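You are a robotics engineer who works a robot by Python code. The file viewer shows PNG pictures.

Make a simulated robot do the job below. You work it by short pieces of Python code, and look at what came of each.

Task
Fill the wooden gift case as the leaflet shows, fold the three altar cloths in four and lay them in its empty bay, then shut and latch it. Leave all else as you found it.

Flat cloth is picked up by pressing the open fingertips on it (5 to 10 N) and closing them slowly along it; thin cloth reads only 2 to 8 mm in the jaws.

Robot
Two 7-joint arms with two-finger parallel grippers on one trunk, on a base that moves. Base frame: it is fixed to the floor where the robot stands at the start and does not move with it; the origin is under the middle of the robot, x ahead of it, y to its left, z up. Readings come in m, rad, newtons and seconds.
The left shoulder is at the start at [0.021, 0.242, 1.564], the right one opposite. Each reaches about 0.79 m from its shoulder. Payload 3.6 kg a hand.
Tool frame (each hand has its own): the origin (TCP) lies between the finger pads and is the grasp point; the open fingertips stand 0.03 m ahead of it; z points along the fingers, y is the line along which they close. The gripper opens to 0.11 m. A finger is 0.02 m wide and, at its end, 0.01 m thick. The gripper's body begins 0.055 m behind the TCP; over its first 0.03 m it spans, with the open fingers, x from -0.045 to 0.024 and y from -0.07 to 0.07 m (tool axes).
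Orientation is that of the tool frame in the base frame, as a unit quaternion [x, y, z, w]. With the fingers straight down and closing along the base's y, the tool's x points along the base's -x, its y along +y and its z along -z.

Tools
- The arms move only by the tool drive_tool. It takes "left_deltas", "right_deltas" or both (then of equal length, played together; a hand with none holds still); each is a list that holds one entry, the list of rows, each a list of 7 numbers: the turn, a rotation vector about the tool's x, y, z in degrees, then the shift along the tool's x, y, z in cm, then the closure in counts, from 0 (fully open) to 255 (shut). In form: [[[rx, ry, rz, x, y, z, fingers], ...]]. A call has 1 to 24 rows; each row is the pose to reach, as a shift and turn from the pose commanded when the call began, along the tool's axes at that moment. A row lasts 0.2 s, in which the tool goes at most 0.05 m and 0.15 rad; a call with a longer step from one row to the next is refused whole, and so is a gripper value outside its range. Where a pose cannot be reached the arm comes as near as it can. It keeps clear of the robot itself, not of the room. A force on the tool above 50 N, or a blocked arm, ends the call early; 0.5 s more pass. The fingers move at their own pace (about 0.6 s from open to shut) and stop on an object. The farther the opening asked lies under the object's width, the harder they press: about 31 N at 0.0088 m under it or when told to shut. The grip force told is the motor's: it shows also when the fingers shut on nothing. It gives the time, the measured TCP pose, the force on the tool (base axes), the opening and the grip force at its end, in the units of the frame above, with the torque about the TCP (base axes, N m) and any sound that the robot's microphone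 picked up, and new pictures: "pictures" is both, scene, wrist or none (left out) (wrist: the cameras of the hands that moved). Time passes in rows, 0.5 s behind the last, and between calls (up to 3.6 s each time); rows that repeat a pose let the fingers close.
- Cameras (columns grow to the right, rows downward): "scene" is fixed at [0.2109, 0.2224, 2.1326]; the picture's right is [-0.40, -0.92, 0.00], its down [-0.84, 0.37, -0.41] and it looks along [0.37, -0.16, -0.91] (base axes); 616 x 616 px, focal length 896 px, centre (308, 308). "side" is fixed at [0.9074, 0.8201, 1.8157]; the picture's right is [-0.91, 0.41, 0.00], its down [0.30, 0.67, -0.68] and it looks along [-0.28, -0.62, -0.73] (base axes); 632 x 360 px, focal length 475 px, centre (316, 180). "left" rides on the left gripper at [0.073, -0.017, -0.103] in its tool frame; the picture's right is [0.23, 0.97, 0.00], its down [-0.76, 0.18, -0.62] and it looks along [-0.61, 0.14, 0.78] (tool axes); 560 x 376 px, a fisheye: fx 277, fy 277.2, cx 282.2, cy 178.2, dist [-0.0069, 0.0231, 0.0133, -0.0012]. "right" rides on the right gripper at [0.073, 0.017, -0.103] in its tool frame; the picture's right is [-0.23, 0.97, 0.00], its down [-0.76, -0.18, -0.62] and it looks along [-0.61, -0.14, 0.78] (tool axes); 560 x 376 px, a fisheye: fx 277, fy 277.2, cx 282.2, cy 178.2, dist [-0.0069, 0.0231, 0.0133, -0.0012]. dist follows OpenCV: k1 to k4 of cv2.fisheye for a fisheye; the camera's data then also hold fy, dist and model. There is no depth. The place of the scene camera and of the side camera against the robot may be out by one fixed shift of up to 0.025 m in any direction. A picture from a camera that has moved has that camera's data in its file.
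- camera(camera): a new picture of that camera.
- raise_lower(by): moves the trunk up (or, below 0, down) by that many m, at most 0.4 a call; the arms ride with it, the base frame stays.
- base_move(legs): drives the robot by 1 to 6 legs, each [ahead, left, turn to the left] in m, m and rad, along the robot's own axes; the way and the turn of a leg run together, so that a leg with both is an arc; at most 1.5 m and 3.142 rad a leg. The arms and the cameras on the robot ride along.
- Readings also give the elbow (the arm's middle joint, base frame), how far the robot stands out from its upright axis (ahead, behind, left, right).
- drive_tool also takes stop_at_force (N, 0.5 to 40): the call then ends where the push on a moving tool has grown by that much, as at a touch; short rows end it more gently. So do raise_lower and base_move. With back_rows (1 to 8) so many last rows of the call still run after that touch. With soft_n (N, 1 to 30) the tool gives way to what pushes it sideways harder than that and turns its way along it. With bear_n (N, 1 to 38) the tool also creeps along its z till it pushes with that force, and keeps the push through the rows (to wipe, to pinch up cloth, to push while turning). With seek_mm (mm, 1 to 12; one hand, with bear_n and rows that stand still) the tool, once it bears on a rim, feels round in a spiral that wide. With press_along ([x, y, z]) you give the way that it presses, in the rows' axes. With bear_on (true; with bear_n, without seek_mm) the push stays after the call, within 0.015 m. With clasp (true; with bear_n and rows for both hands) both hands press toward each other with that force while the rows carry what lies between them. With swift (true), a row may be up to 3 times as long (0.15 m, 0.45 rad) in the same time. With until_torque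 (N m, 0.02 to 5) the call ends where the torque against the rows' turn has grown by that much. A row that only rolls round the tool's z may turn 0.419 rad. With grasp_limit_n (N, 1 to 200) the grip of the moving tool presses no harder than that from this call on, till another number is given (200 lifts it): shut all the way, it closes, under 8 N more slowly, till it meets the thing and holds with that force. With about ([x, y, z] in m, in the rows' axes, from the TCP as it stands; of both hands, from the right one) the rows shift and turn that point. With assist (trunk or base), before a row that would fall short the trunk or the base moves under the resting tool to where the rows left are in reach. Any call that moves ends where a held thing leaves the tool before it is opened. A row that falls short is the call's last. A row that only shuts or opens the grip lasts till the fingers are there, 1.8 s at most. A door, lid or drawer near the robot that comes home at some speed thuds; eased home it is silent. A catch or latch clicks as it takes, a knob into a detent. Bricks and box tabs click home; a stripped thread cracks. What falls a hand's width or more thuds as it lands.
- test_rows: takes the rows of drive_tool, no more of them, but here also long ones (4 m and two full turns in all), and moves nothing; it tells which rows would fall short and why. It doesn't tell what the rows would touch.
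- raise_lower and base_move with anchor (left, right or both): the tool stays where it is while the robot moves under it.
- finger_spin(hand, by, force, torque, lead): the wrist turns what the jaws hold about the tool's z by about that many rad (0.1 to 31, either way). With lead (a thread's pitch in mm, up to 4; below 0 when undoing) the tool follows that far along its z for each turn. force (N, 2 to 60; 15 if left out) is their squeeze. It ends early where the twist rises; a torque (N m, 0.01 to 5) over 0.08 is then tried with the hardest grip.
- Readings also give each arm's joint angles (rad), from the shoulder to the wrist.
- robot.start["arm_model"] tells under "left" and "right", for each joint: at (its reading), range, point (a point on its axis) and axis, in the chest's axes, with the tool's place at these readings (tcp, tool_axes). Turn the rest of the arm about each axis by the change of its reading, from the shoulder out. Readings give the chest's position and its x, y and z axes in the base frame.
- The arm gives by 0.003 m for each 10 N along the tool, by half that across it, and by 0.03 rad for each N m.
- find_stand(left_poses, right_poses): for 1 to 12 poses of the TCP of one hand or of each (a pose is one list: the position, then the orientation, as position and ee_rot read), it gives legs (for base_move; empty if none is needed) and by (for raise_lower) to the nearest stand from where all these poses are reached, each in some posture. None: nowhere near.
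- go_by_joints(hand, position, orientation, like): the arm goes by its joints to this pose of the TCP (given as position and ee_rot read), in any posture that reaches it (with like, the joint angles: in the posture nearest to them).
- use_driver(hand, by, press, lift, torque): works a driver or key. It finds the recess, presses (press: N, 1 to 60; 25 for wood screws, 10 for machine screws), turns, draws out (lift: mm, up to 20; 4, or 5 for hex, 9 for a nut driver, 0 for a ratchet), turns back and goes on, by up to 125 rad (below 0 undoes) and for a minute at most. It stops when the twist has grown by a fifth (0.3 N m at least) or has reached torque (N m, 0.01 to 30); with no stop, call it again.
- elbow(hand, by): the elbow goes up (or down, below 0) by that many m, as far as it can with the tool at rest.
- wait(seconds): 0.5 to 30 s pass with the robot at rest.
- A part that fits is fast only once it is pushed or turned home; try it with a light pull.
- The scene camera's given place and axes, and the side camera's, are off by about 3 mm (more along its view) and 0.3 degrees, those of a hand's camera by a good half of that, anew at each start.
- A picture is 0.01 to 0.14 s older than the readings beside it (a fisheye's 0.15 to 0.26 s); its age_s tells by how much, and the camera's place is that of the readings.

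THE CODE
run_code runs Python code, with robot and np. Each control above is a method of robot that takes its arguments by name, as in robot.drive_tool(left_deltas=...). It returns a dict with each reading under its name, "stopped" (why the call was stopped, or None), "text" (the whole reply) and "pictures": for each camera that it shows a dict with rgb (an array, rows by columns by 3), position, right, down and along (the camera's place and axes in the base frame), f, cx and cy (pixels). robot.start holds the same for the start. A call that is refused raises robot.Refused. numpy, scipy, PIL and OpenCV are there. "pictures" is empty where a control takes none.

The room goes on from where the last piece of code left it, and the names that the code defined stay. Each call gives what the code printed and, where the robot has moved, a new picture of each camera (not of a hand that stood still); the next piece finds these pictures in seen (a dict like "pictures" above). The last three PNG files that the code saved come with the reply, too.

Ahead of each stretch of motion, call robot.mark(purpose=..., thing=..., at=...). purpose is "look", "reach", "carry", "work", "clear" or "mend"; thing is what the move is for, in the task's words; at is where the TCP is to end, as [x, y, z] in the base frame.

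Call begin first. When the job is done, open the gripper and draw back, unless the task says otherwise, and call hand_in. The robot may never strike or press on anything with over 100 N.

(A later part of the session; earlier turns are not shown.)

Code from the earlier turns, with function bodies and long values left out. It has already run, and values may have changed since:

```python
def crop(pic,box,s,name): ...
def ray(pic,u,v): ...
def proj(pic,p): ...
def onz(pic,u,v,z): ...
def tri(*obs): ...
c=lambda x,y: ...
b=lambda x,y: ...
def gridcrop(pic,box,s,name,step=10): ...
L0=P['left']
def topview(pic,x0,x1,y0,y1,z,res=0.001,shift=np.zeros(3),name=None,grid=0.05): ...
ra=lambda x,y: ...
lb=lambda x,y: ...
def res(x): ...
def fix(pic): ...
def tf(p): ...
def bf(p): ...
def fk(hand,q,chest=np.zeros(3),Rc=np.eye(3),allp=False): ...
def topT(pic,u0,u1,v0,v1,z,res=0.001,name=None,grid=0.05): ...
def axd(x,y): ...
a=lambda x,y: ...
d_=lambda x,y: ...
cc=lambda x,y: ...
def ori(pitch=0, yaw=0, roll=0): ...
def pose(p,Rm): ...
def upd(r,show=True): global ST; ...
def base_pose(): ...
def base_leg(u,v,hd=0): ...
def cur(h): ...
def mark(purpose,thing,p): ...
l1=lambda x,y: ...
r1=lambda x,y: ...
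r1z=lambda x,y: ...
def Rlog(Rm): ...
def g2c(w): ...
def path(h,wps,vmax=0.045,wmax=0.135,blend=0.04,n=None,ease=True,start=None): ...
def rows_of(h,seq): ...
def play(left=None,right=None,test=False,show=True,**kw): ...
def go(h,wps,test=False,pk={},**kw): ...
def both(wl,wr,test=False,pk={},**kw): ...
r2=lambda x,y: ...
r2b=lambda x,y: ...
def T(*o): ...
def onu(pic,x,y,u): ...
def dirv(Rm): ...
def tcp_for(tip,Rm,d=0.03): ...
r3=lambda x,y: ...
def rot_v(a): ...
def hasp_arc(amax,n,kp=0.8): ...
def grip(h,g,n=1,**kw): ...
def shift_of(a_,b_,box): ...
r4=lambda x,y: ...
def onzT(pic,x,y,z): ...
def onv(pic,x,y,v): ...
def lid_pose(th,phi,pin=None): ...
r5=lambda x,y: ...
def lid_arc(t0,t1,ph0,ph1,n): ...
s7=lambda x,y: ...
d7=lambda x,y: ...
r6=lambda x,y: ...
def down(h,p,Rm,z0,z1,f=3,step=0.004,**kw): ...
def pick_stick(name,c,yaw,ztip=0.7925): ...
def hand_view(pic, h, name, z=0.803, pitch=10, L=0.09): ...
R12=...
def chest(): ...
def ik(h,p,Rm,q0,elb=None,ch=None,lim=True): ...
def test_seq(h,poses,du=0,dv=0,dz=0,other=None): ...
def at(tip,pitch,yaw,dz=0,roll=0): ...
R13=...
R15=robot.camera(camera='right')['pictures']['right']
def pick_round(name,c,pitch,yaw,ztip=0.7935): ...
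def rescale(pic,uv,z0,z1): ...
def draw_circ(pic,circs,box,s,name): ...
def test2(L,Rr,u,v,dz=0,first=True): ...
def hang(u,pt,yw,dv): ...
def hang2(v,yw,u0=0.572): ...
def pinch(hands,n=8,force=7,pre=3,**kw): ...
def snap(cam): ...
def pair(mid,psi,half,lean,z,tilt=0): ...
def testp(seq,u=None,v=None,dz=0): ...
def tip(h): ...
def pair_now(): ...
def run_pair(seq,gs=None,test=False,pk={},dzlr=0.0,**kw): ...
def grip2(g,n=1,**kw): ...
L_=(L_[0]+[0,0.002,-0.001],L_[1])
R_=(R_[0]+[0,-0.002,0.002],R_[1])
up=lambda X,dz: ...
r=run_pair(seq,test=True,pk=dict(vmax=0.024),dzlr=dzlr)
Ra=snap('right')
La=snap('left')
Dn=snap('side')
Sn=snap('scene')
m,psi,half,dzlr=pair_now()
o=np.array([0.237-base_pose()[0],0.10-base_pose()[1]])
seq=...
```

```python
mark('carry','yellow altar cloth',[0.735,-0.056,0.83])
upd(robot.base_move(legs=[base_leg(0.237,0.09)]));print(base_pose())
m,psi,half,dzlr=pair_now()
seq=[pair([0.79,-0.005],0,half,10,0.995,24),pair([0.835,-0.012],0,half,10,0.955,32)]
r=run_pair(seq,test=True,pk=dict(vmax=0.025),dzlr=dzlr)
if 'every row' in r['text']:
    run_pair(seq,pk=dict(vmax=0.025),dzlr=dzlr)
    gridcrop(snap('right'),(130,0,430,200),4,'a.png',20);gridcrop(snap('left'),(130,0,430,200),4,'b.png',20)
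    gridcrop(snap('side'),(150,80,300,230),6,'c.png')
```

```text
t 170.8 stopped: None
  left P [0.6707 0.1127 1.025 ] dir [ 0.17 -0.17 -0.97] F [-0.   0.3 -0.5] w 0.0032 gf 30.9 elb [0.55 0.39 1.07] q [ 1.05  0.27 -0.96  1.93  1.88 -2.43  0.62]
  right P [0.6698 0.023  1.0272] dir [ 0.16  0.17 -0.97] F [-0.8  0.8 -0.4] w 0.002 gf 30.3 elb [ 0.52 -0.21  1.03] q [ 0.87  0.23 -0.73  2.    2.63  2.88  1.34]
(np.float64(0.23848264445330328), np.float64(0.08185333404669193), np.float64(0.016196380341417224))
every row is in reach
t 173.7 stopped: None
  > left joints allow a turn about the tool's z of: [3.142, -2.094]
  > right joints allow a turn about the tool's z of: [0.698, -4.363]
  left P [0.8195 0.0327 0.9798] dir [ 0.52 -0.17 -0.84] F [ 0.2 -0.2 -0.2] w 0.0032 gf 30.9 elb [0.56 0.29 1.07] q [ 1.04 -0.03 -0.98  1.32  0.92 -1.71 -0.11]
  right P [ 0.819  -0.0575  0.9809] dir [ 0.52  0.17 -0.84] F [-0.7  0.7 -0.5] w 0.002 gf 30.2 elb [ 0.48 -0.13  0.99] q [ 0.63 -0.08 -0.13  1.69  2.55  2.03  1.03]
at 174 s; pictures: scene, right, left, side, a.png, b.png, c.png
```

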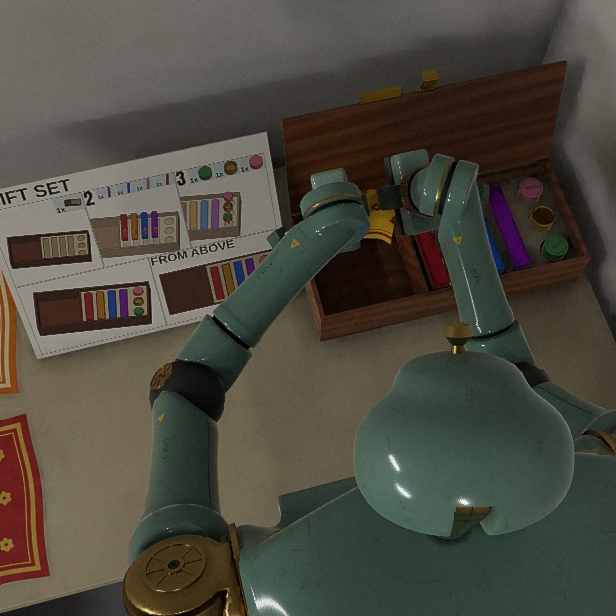

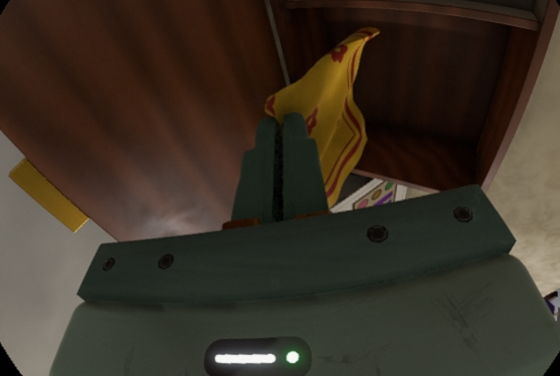

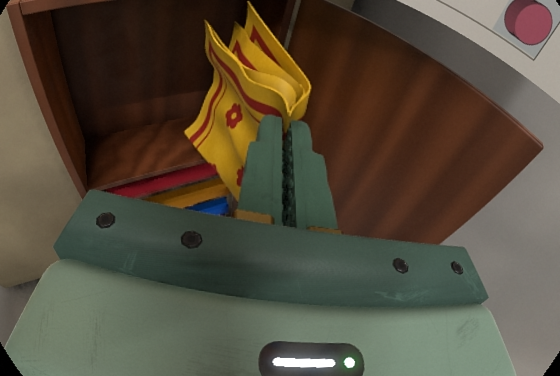

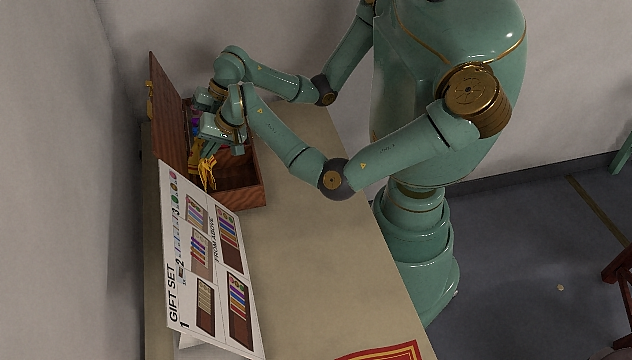

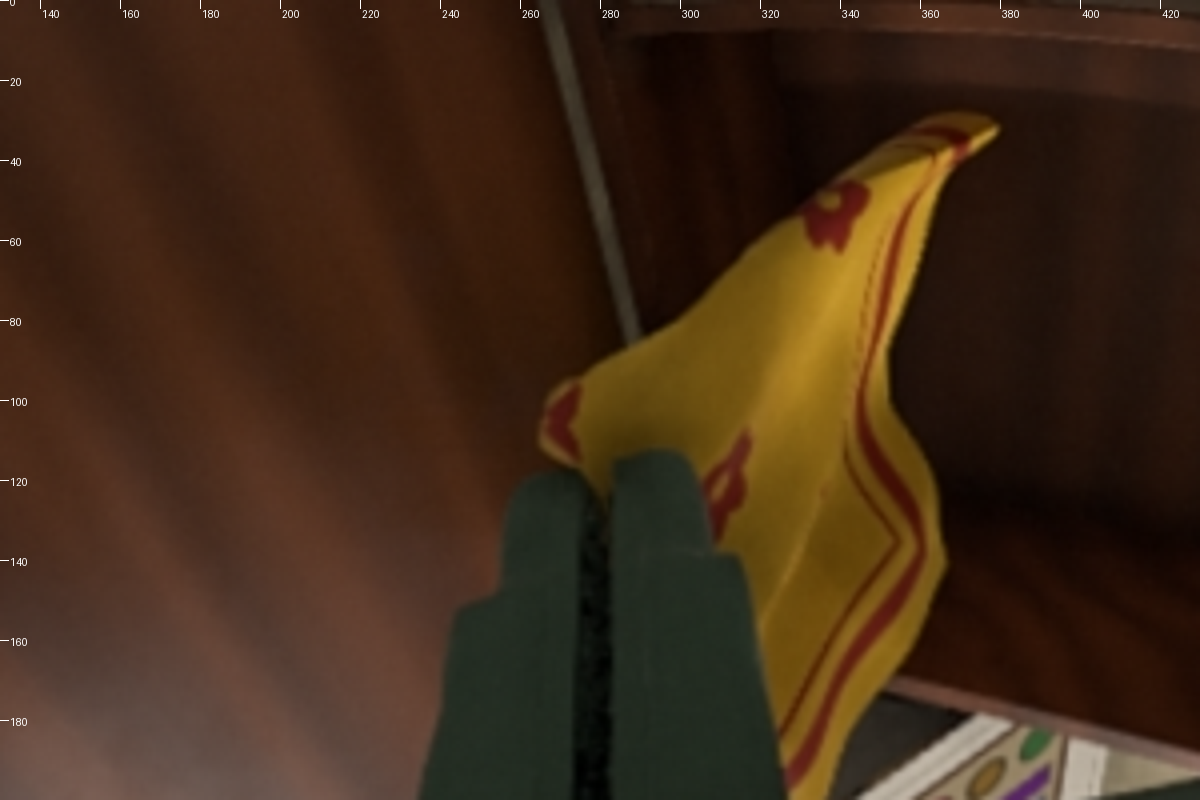

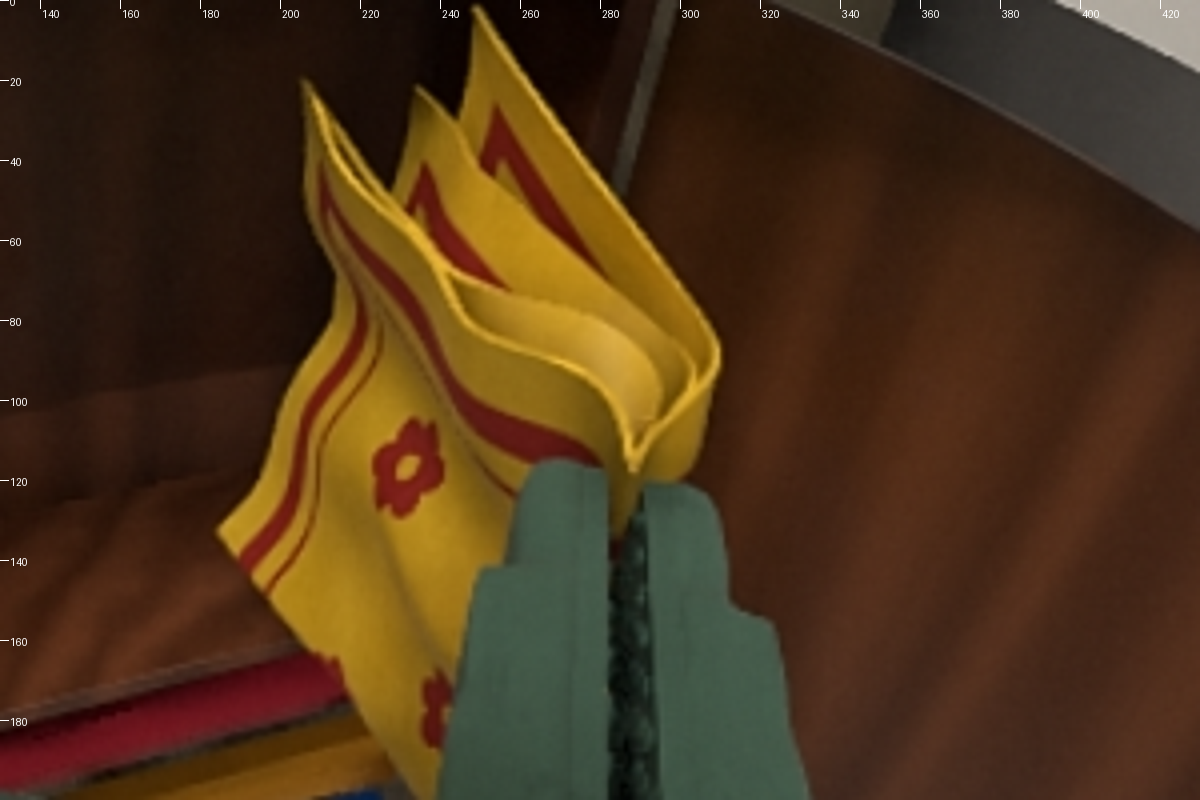

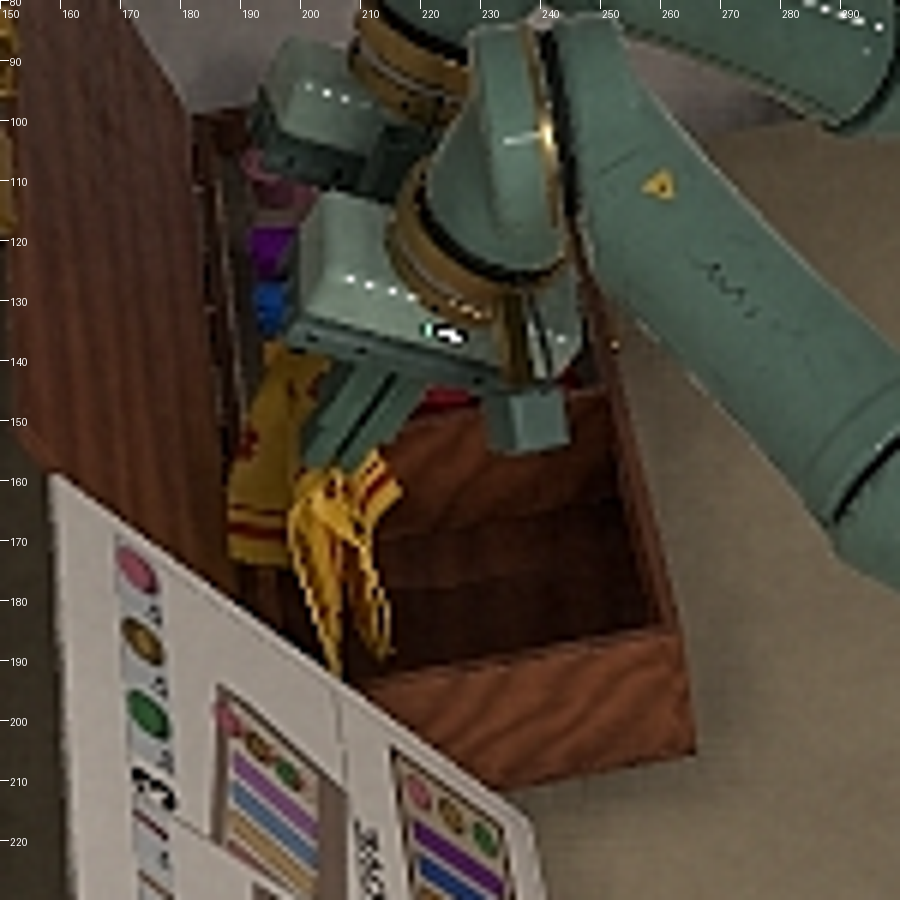

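```python
m,psi,half,dzlr=pair_now()
seq=[pair([0.805,-0.012],0,half+0.003,9,0.935,22)]
run_pair(seq,pk=dict(vmax=0.012,wmax=0.06),dzlr=dzlr)
gridcrop(snap('right'),(130,0,430,200),4,'a.png',20);gridcrop(snap('left'),(130,0,430,200),4,'b.png',20)
gridcrop(snap('side'),(150,80,300,230),6,'c.png')
```

```text
t 176.0 stopped: None
  > left joints allow a turn about the tool's z of: [2.967, -2.269]
  > right joints allow a turn about the tool's z of: [1.047, -4.363]
  left P [0.7934 0.035  0.9619] dir [ 0.37 -0.16 -0.92] F [ 0.  -0.8 -0.3] w 0.0032 gf 30.5 elb [0.55 0.29 1.07] q [ 1.02 -0.05 -0.94  1.3   1.09 -1.86 -0.06]
  right P [ 0.7936 -0.0592  0.9629] dir [ 0.38  0.16 -0.91] F [-0.3  1.5 -0.3] w 0.002 gf 30.0 elb [ 0.48 -0.14  0.99] q [ 0.64 -0.02 -0.19  1.68  2.49  2.25  0.99]
at 177 s; pictures: scene, right, left, side, a.png, b.png, c.png
```

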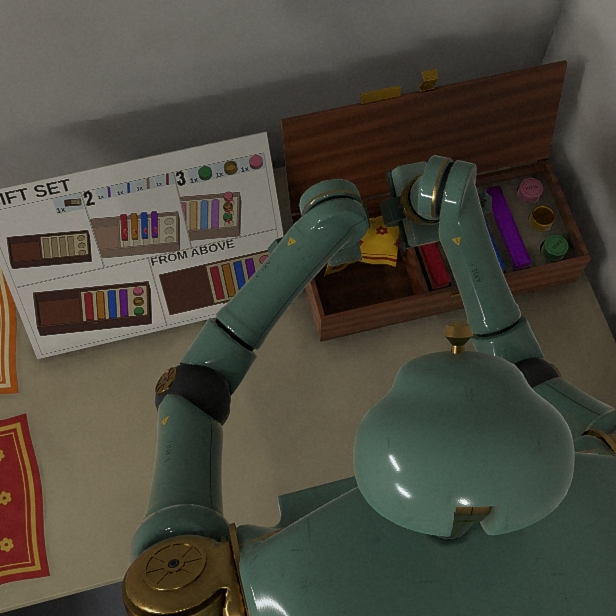

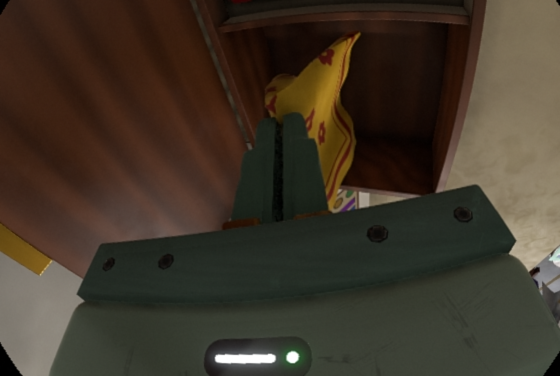

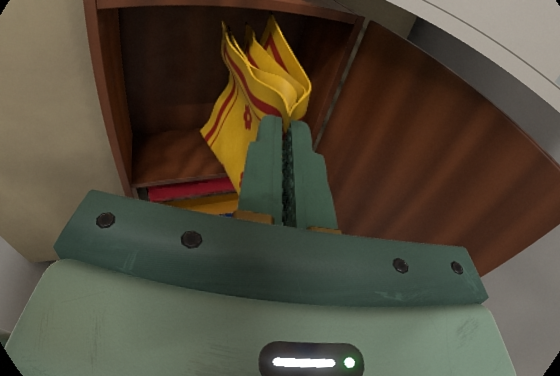

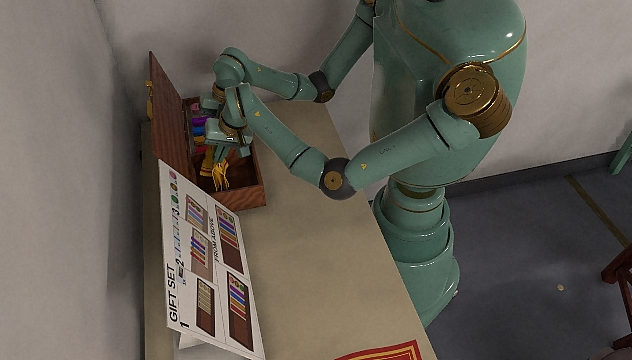

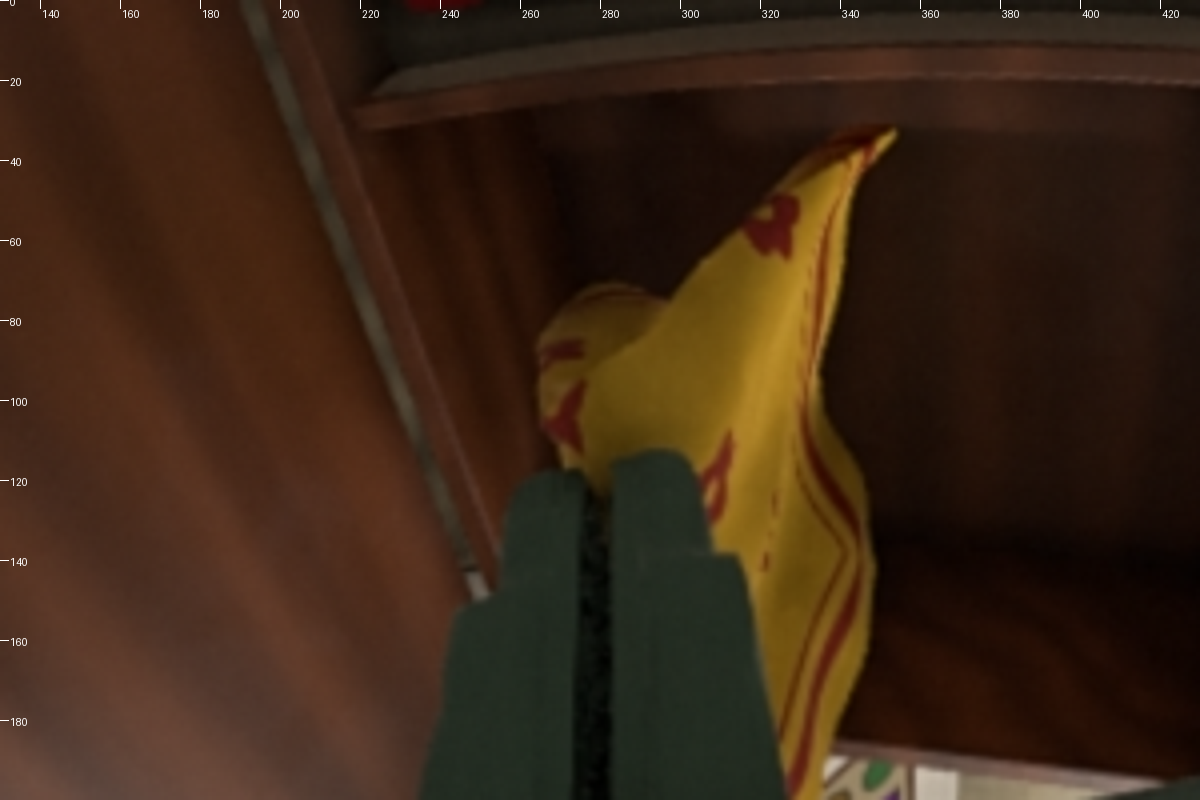

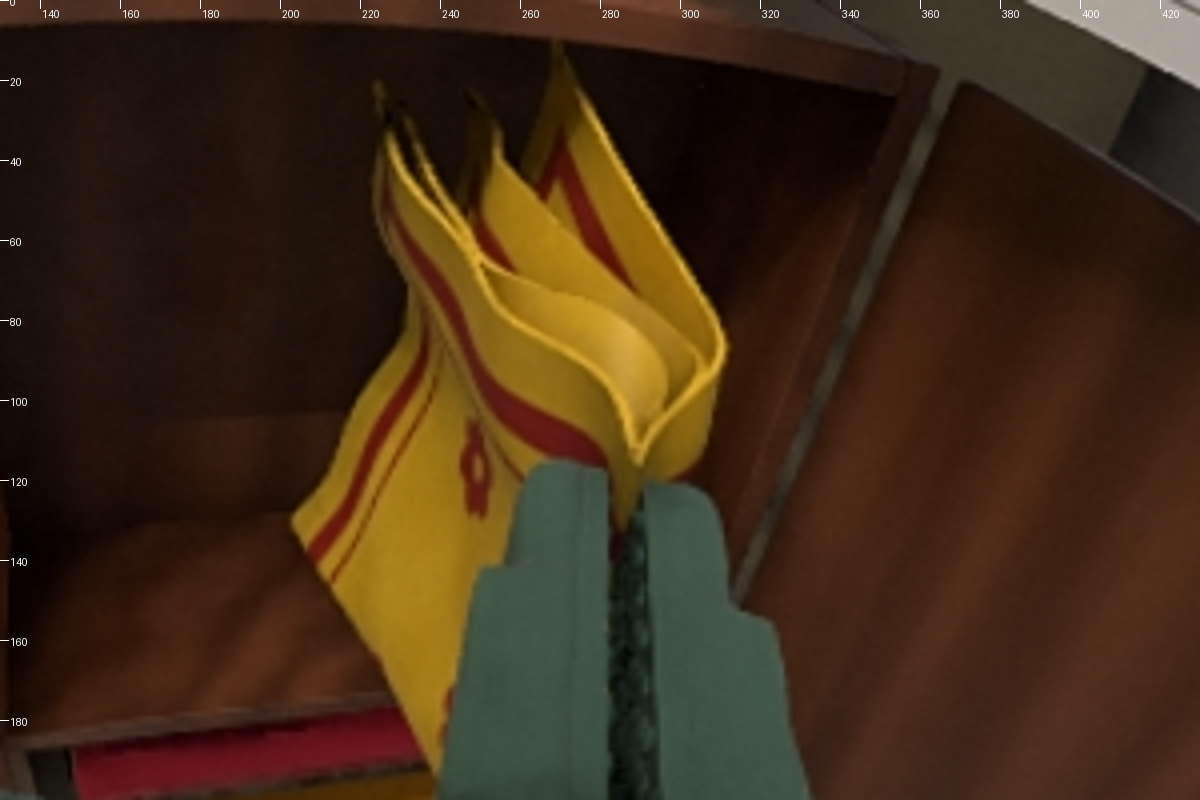

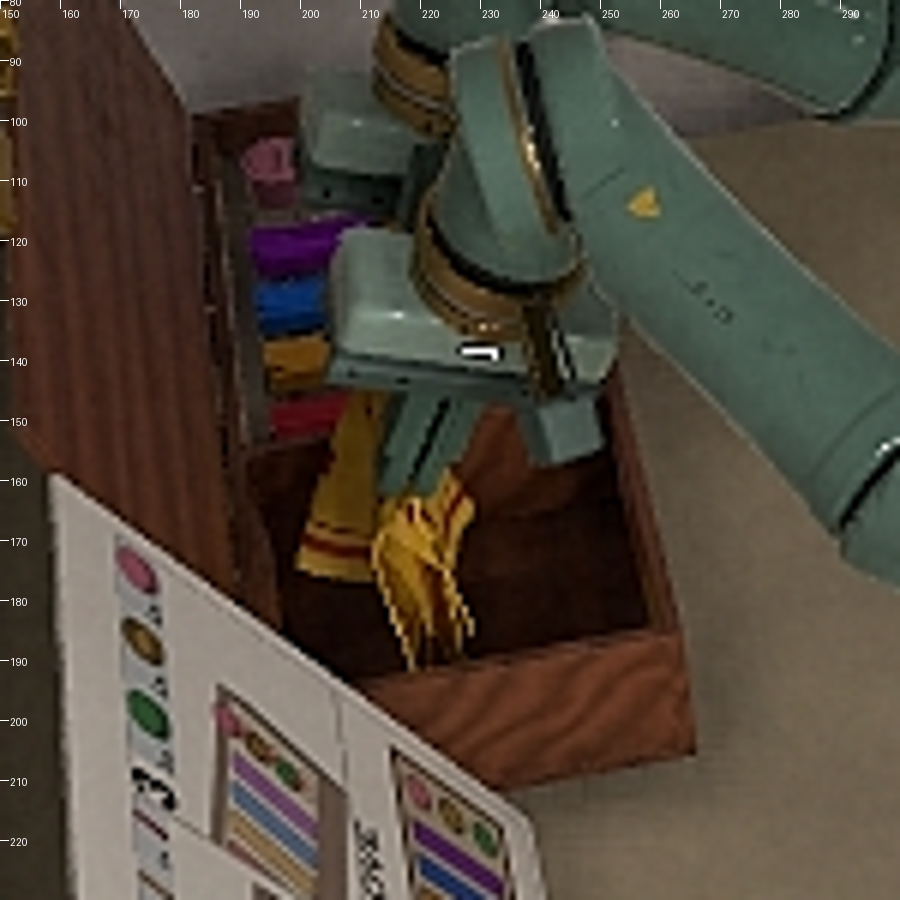

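```python
m,psi,half,dzlr=pair_now()
vm=-0.010
seq=[pair([0.855,vm],0,half,9,0.915,28),pair([0.858,vm],0,half,9,0.897,28),pair([0.828,vm],0,half,9,0.885,22),pair([0.775,vm],0,half,9,0.842,7),pair([0.729,vm],0,half,9,0.804,-7)]
r=run_pair(seq,test=True,pk=dict(vmax=0.0135,wmax=0.08),dzlr=dzlr)
if 'every row' in r['text']:
    run_pair(seq,pk=dict(vmax=0.0135,wmax=0.08),dzlr=dzlr)
    gridcrop(snap('right'),(60,0,400,230),3.6,'a.png',20);gridcrop(snap('left'),(180,0,520,230),3.6,'b.png',20)
    gridcrop(snap('scene'),(290,190,440,340),6,'c.png')
```

```text
every row is in reach
t 181.8 stopped: None
  > left joints allow a turn about the tool's z of: [2.793, -3.316]
  > right joints allow a turn about the tool's z of: [1.396, -4.189]
  left P [0.7326 0.0372 0.8325] dir [-0.12 -0.15 -0.98] F [ 0.  -1.5 -0.4] w 0.0032 gf 30.7 elb [0.53 0.25 1.06] q [ 0.95 -0.18 -0.88  0.81  1.3  -1.84 -0.25]
  right P [ 0.7325 -0.0564  0.8348] dir [-0.12  0.16 -0.98] F [-0.8  2.1  0.6] w 0.002 gf 29.9 elb [ 0.47 -0.14  0.98] q [ 0.61 -0.05 -0.17  1.29  2.44  2.41  0.89]
at 182 s; pictures: scene, right, left, side, a.png, b.png, c.png
```

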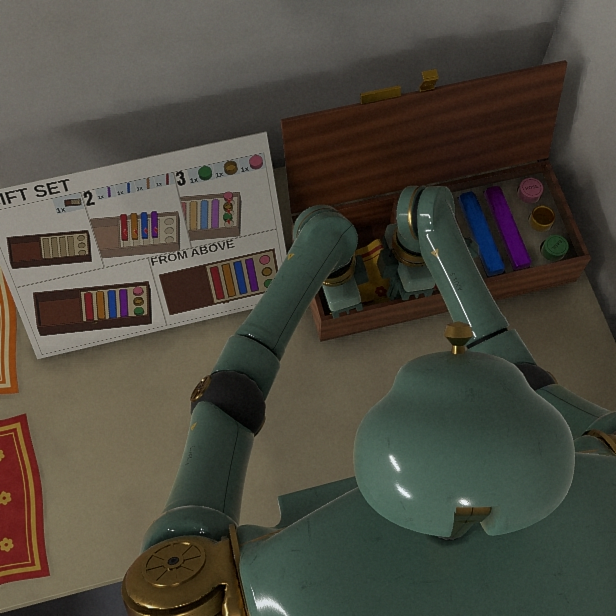

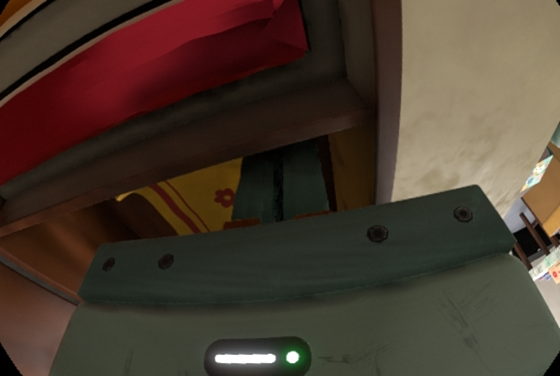

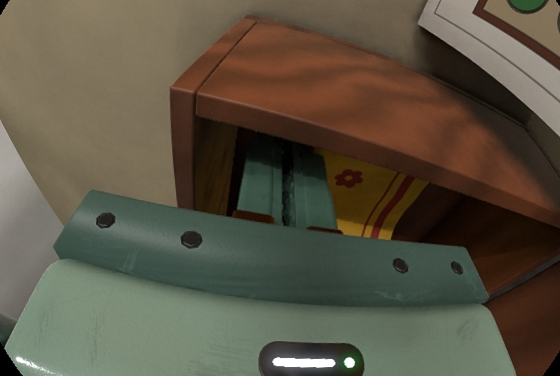

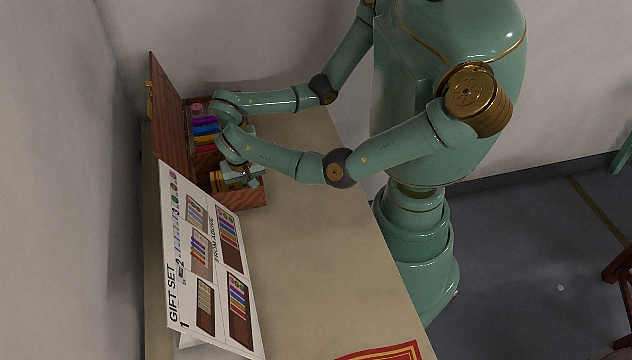

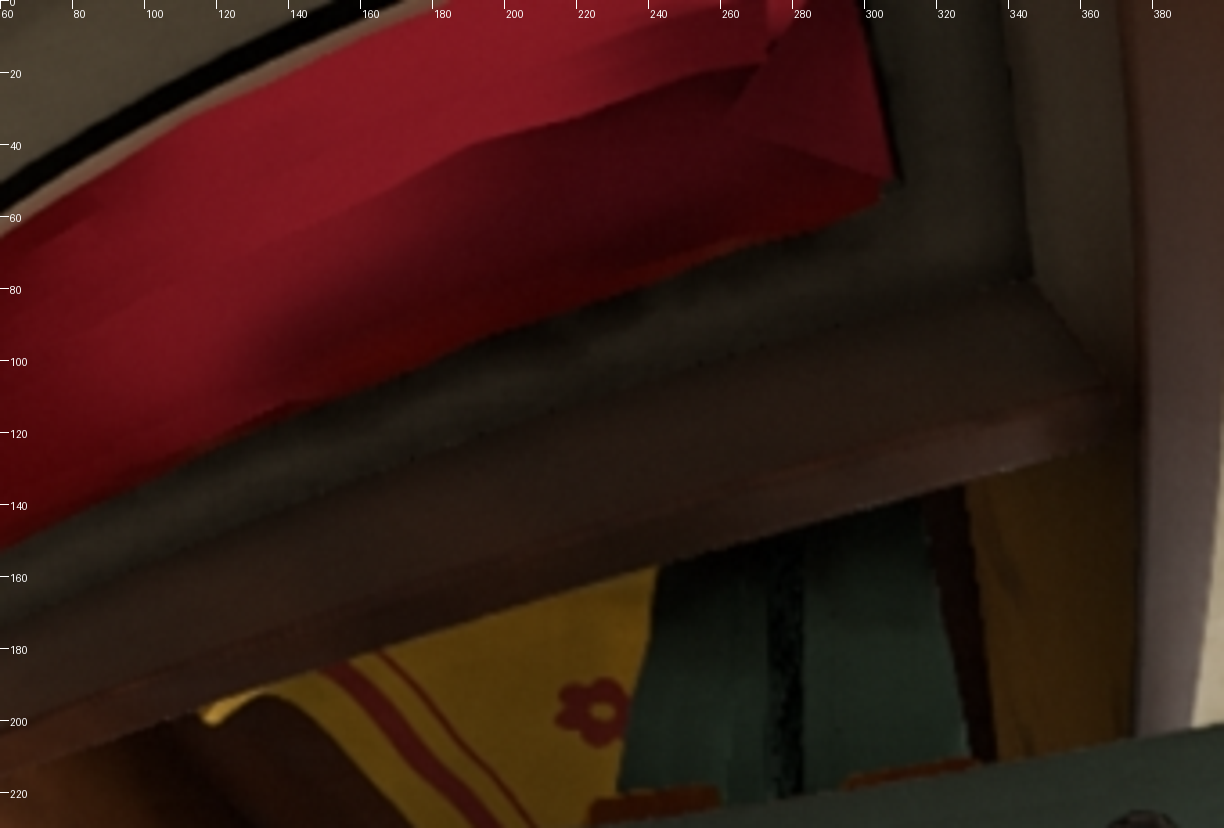

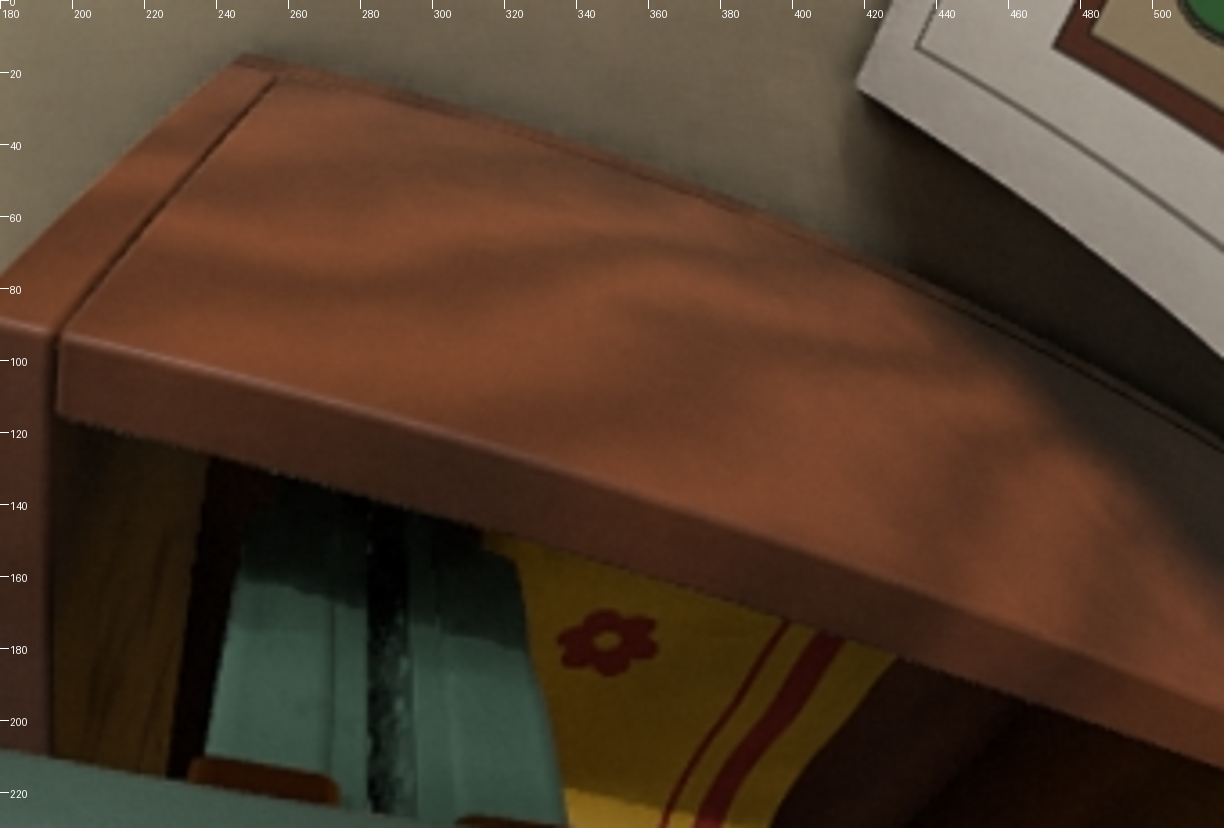

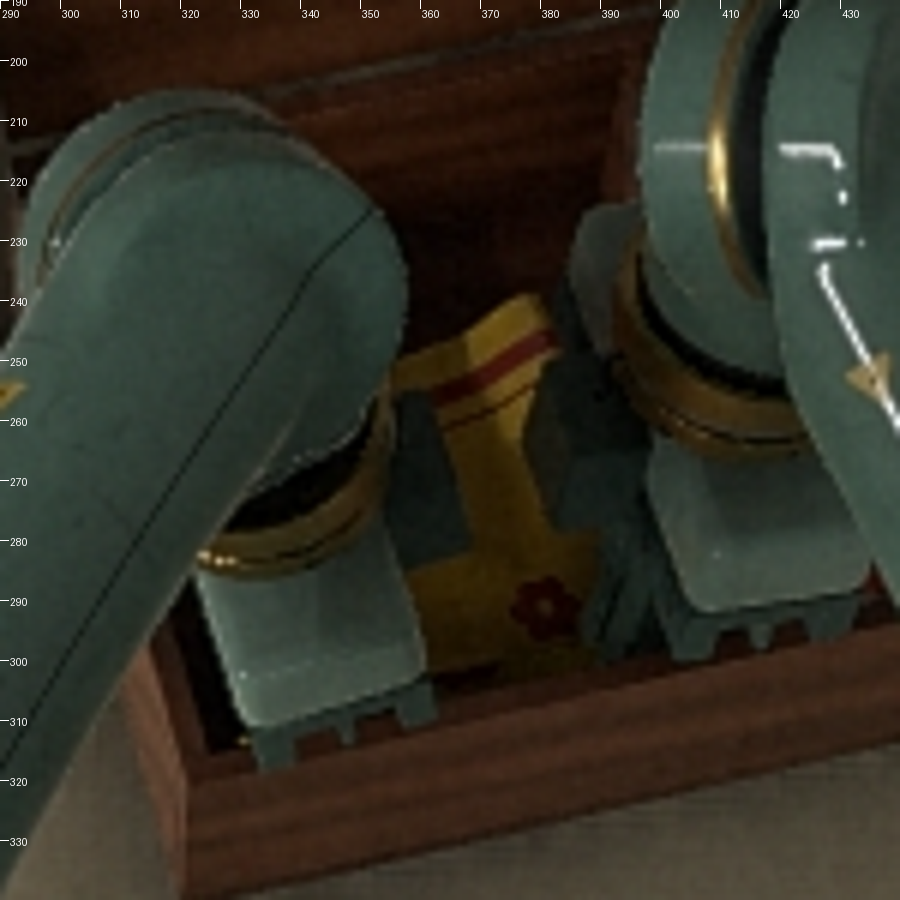

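```python
m,psi,half,dzlr=pair_now()
seq=[pair([0.730,vm],0,half+0.002,9,0.85,-5),pair([0.728,vm],0,half+0.01,8,0.895,0),pair([0.68,vm+0.03],0,0.107,0,0.90,0)]
gs=[None,g2c(0.03),g2c(0.04)]
mark('clear','yellow altar cloth',seq[-1][1][0])
grip2(g2c(0.018),1)
run_pair(seq,gs,pk=dict(vmax=0.025),dzlr=dzlr)
Sn=snap('scene');gridcrop(Sn,(290,190,440,340),6,'c.png');gridcrop(snap('side'),(170,120,290,230),8,'b.png')
topT(Sn,0.68,0.90,-0.12,0.12,0.795,0.0003,'a.png',0.02)
```

```text
t 182.5 stopped: None
  > left joints allow a turn about the tool's z of: [2.793, -3.316]
  > right joints allow a turn about the tool's z of: [1.396, -4.189]
  left P [0.7326 0.0378 0.8321] dir [-0.12 -0.15 -0.98] F [-0.2  0.4 -0.2] w 0.018 gf 0.1 elb [0.53 0.25 1.05] q [ 0.95 -0.18 -0.88  0.81  1.3  -1.84 -0.25]
  right P [ 0.7323 -0.0565  0.8345] dir [-0.12  0.16 -0.98] F [-0.6  0.5 -0.5] w 0.018 gf 0.0 elb [ 0.47 -0.14  0.98] q [ 0.61 -0.05 -0.17  1.29  2.44  2.41  0.89]
t 184.9 stopped: None
  > left joints allow a turn about the tool's z of: [3.491, -2.618]
  > right joints allow a turn about the tool's z of: [1.92, -4.189]
  left P [0.6796 0.1272 0.9295] dir [ 0.01 -0.   -1.  ] F [-0.   0.2 -0.2] w 0.04 gf 0.0 elb [0.53 0.37 1.04] q [ 0.93  0.2  -1.01  1.66  1.77 -2.45  0.48]
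  right P [ 0.6808 -0.0876  0.9313] dir [-0. -0. -1.] F [-0.2 -0.  -0.1] w 0.0404 gf 0.1 elb [ 0.48 -0.26  1.01] q [ 0.68  0.38 -0.6   1.84  2.52  2.88  1.02]
at 185 s; pictures: scene, right, left, side, c.png, b.png, a.png
```

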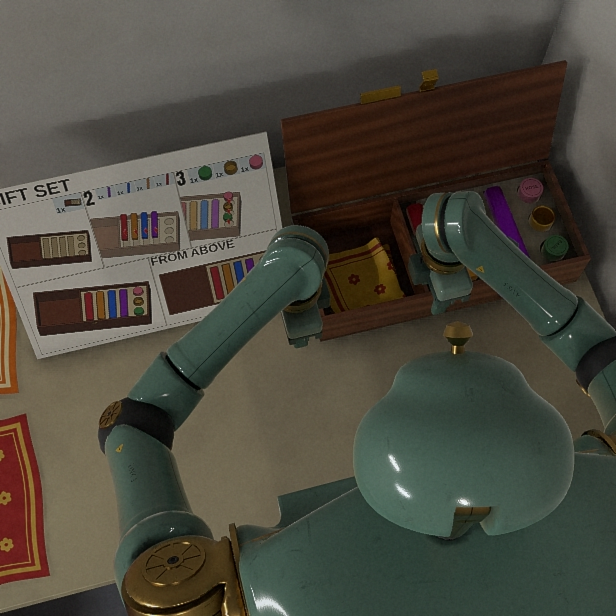

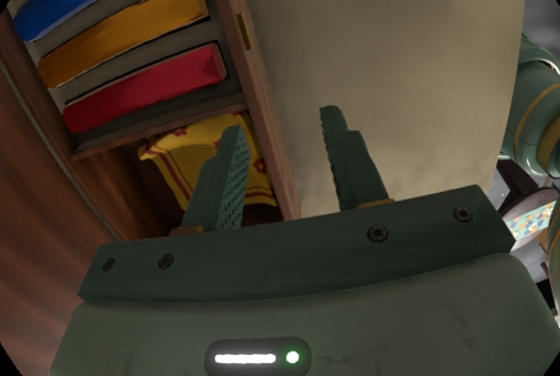

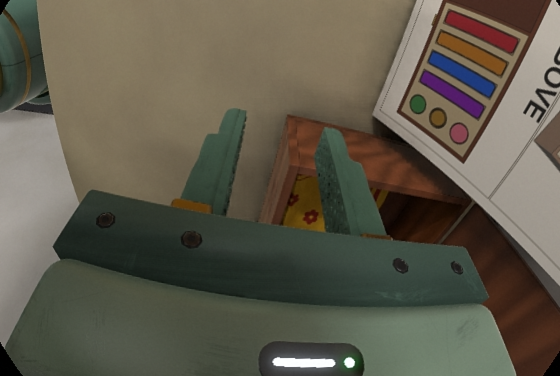

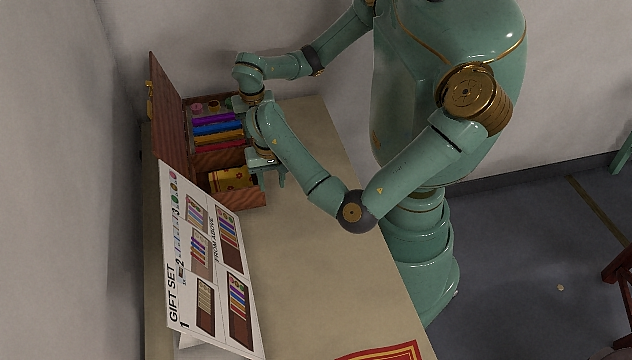

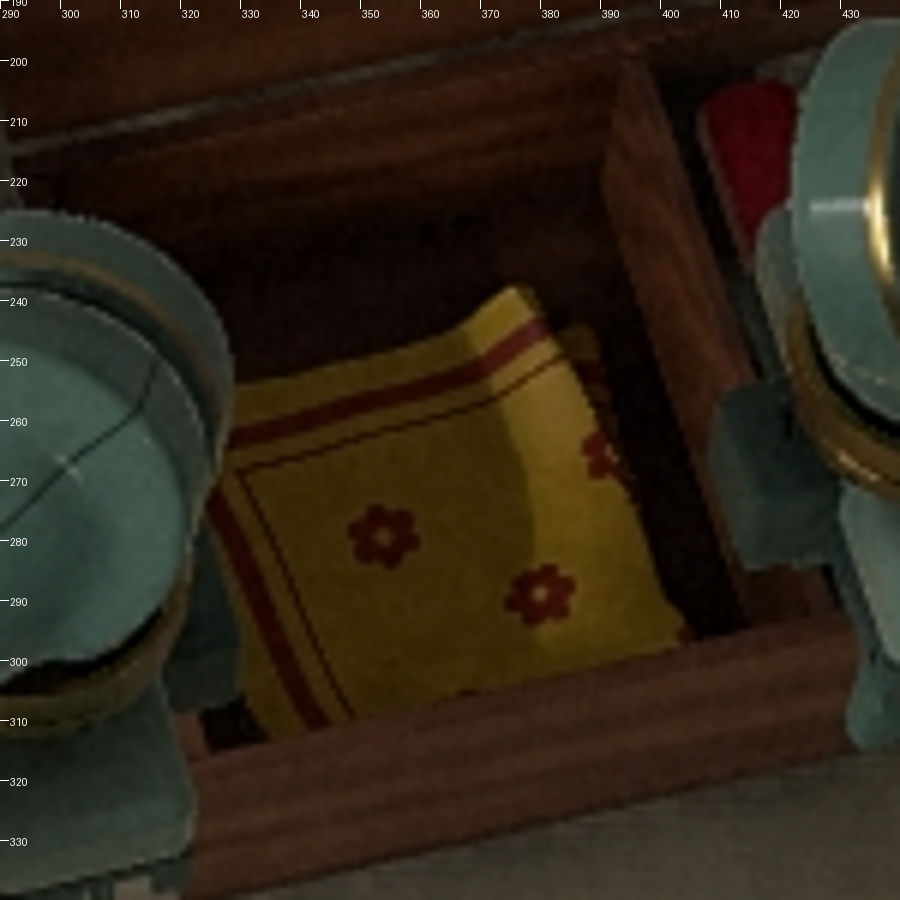

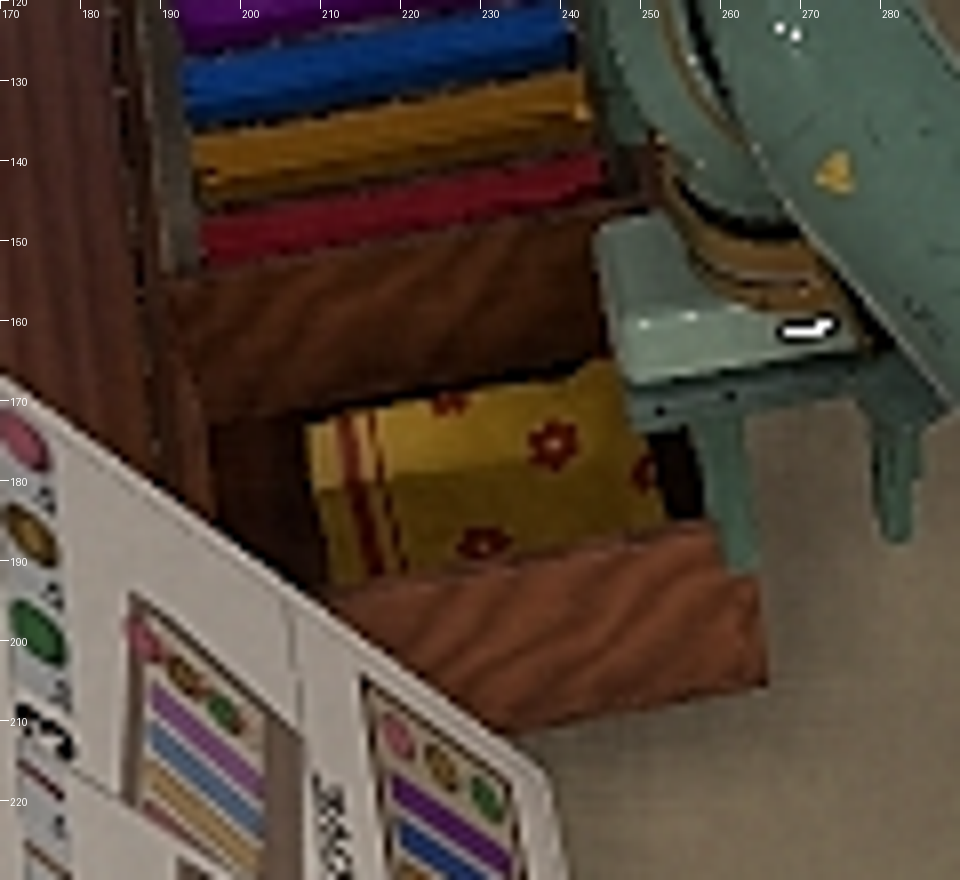

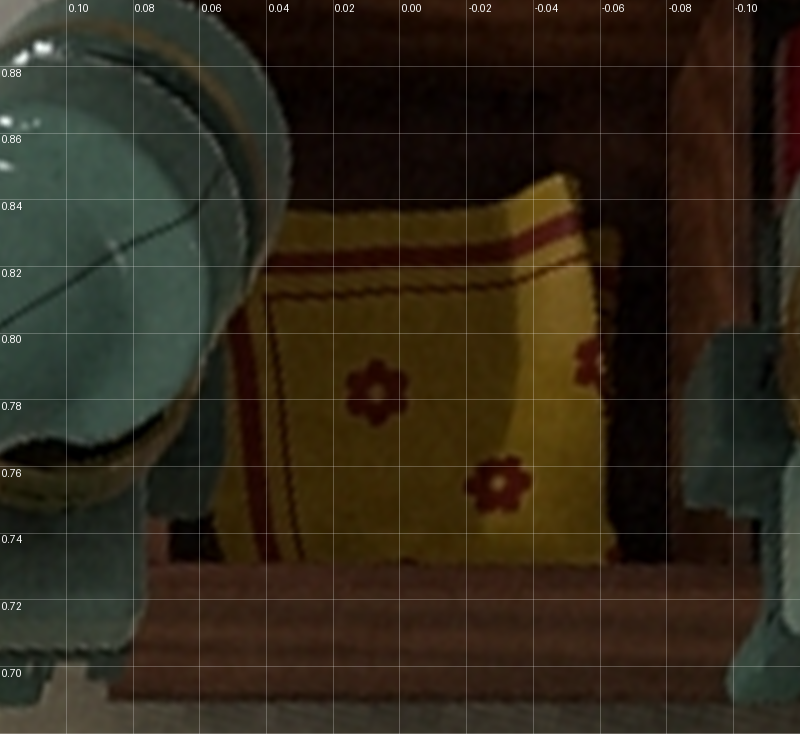

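```python
print('bench corner',T((L0,450,160),(R15,437,113)))
for z in(0.25,0.35,0.45):print(z,onzT(L0,450,160,z),onzT(R15,437,113,z),onzT(L0,523,20,z),onzT(L0,531,54,z))
gridcrop(R15,(400,0,560,220),5,'a.png',20)
gridcrop(R12,(420,0,560,300),4,'b.png',20)
def fold1_seq(mid,psi,half):
    u0,v0=mid
    return [pair([u0,v0],psi,half,0,0.845),pair([u0,v0],psi,half,0,0.782),pair([u0-0.035,v0],psi,half,0,0.905),pair([0.575,v0],0,half,0,0.868,-2),pair([0.678,v0],0,half,0,0.793,-20),pair([0.705,v0],0,half,0,0.79,-15),pair([0.70,v0],0,half,0,0.83,-12),pair([0.645,v0],45,0.08,8,0.86),pair([0.633,v0],90,0.043,12,0.84),pair([0.633,v0],90,0.041,10,0.783),pair([0.633,v0],90,0.041,10,0.905),pair([0.633,v0],45,0.041,10,0.96),pair([0.65,v0-0.02],0,0.041,10,1.0,10)]
for bv in(0.58,0.62,0.66):
    o=np.array([0.215-base_pose()[0],bv-base_pose()[1]])
    print(bv,testp([pair(np.array([0.64,0.02])+o,0,0.107,0,0.90)]+fold1_seq([0.569,0.679],0,0.108),0.215,bv)[:600])
```

```text
bench corner (array([ 0.5496,  1.1957, -0.0032]), [0.0091, 0.0091])
0.25 [0.4773 0.9438 0.25  ] [0.5025 0.9065 0.25  ] [-0.174   0.8379  0.25  ] [-0.1034  0.9737  0.25  ]
0.35 [0.4471 0.8392 0.35  ] [0.4852 0.7974 0.35  ] [-0.1301  0.7454  0.35  ] [-0.0675  0.8657  0.35  ]
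0.45 [0.417  0.7347 0.45  ] [0.4678 0.6883 0.45  ] [-0.0862  0.6529  0.45  ] [-0.0316  0.7577  0.45  ]
0.58 right hand would fall short: row 10, 11, 12 (row 10: joint 2, 5 at its end (1 is at the shoulder); short by 0.007 m and 0.07 rad; the last pose is in reach with the trunk moved by -0.15 m; with assist the robot looks for a place from which the rows are in reach)
0.62 every row is in reach
0.66 every row is in reach
at 185 s; pictures: scene, side, a.png, b.png
```

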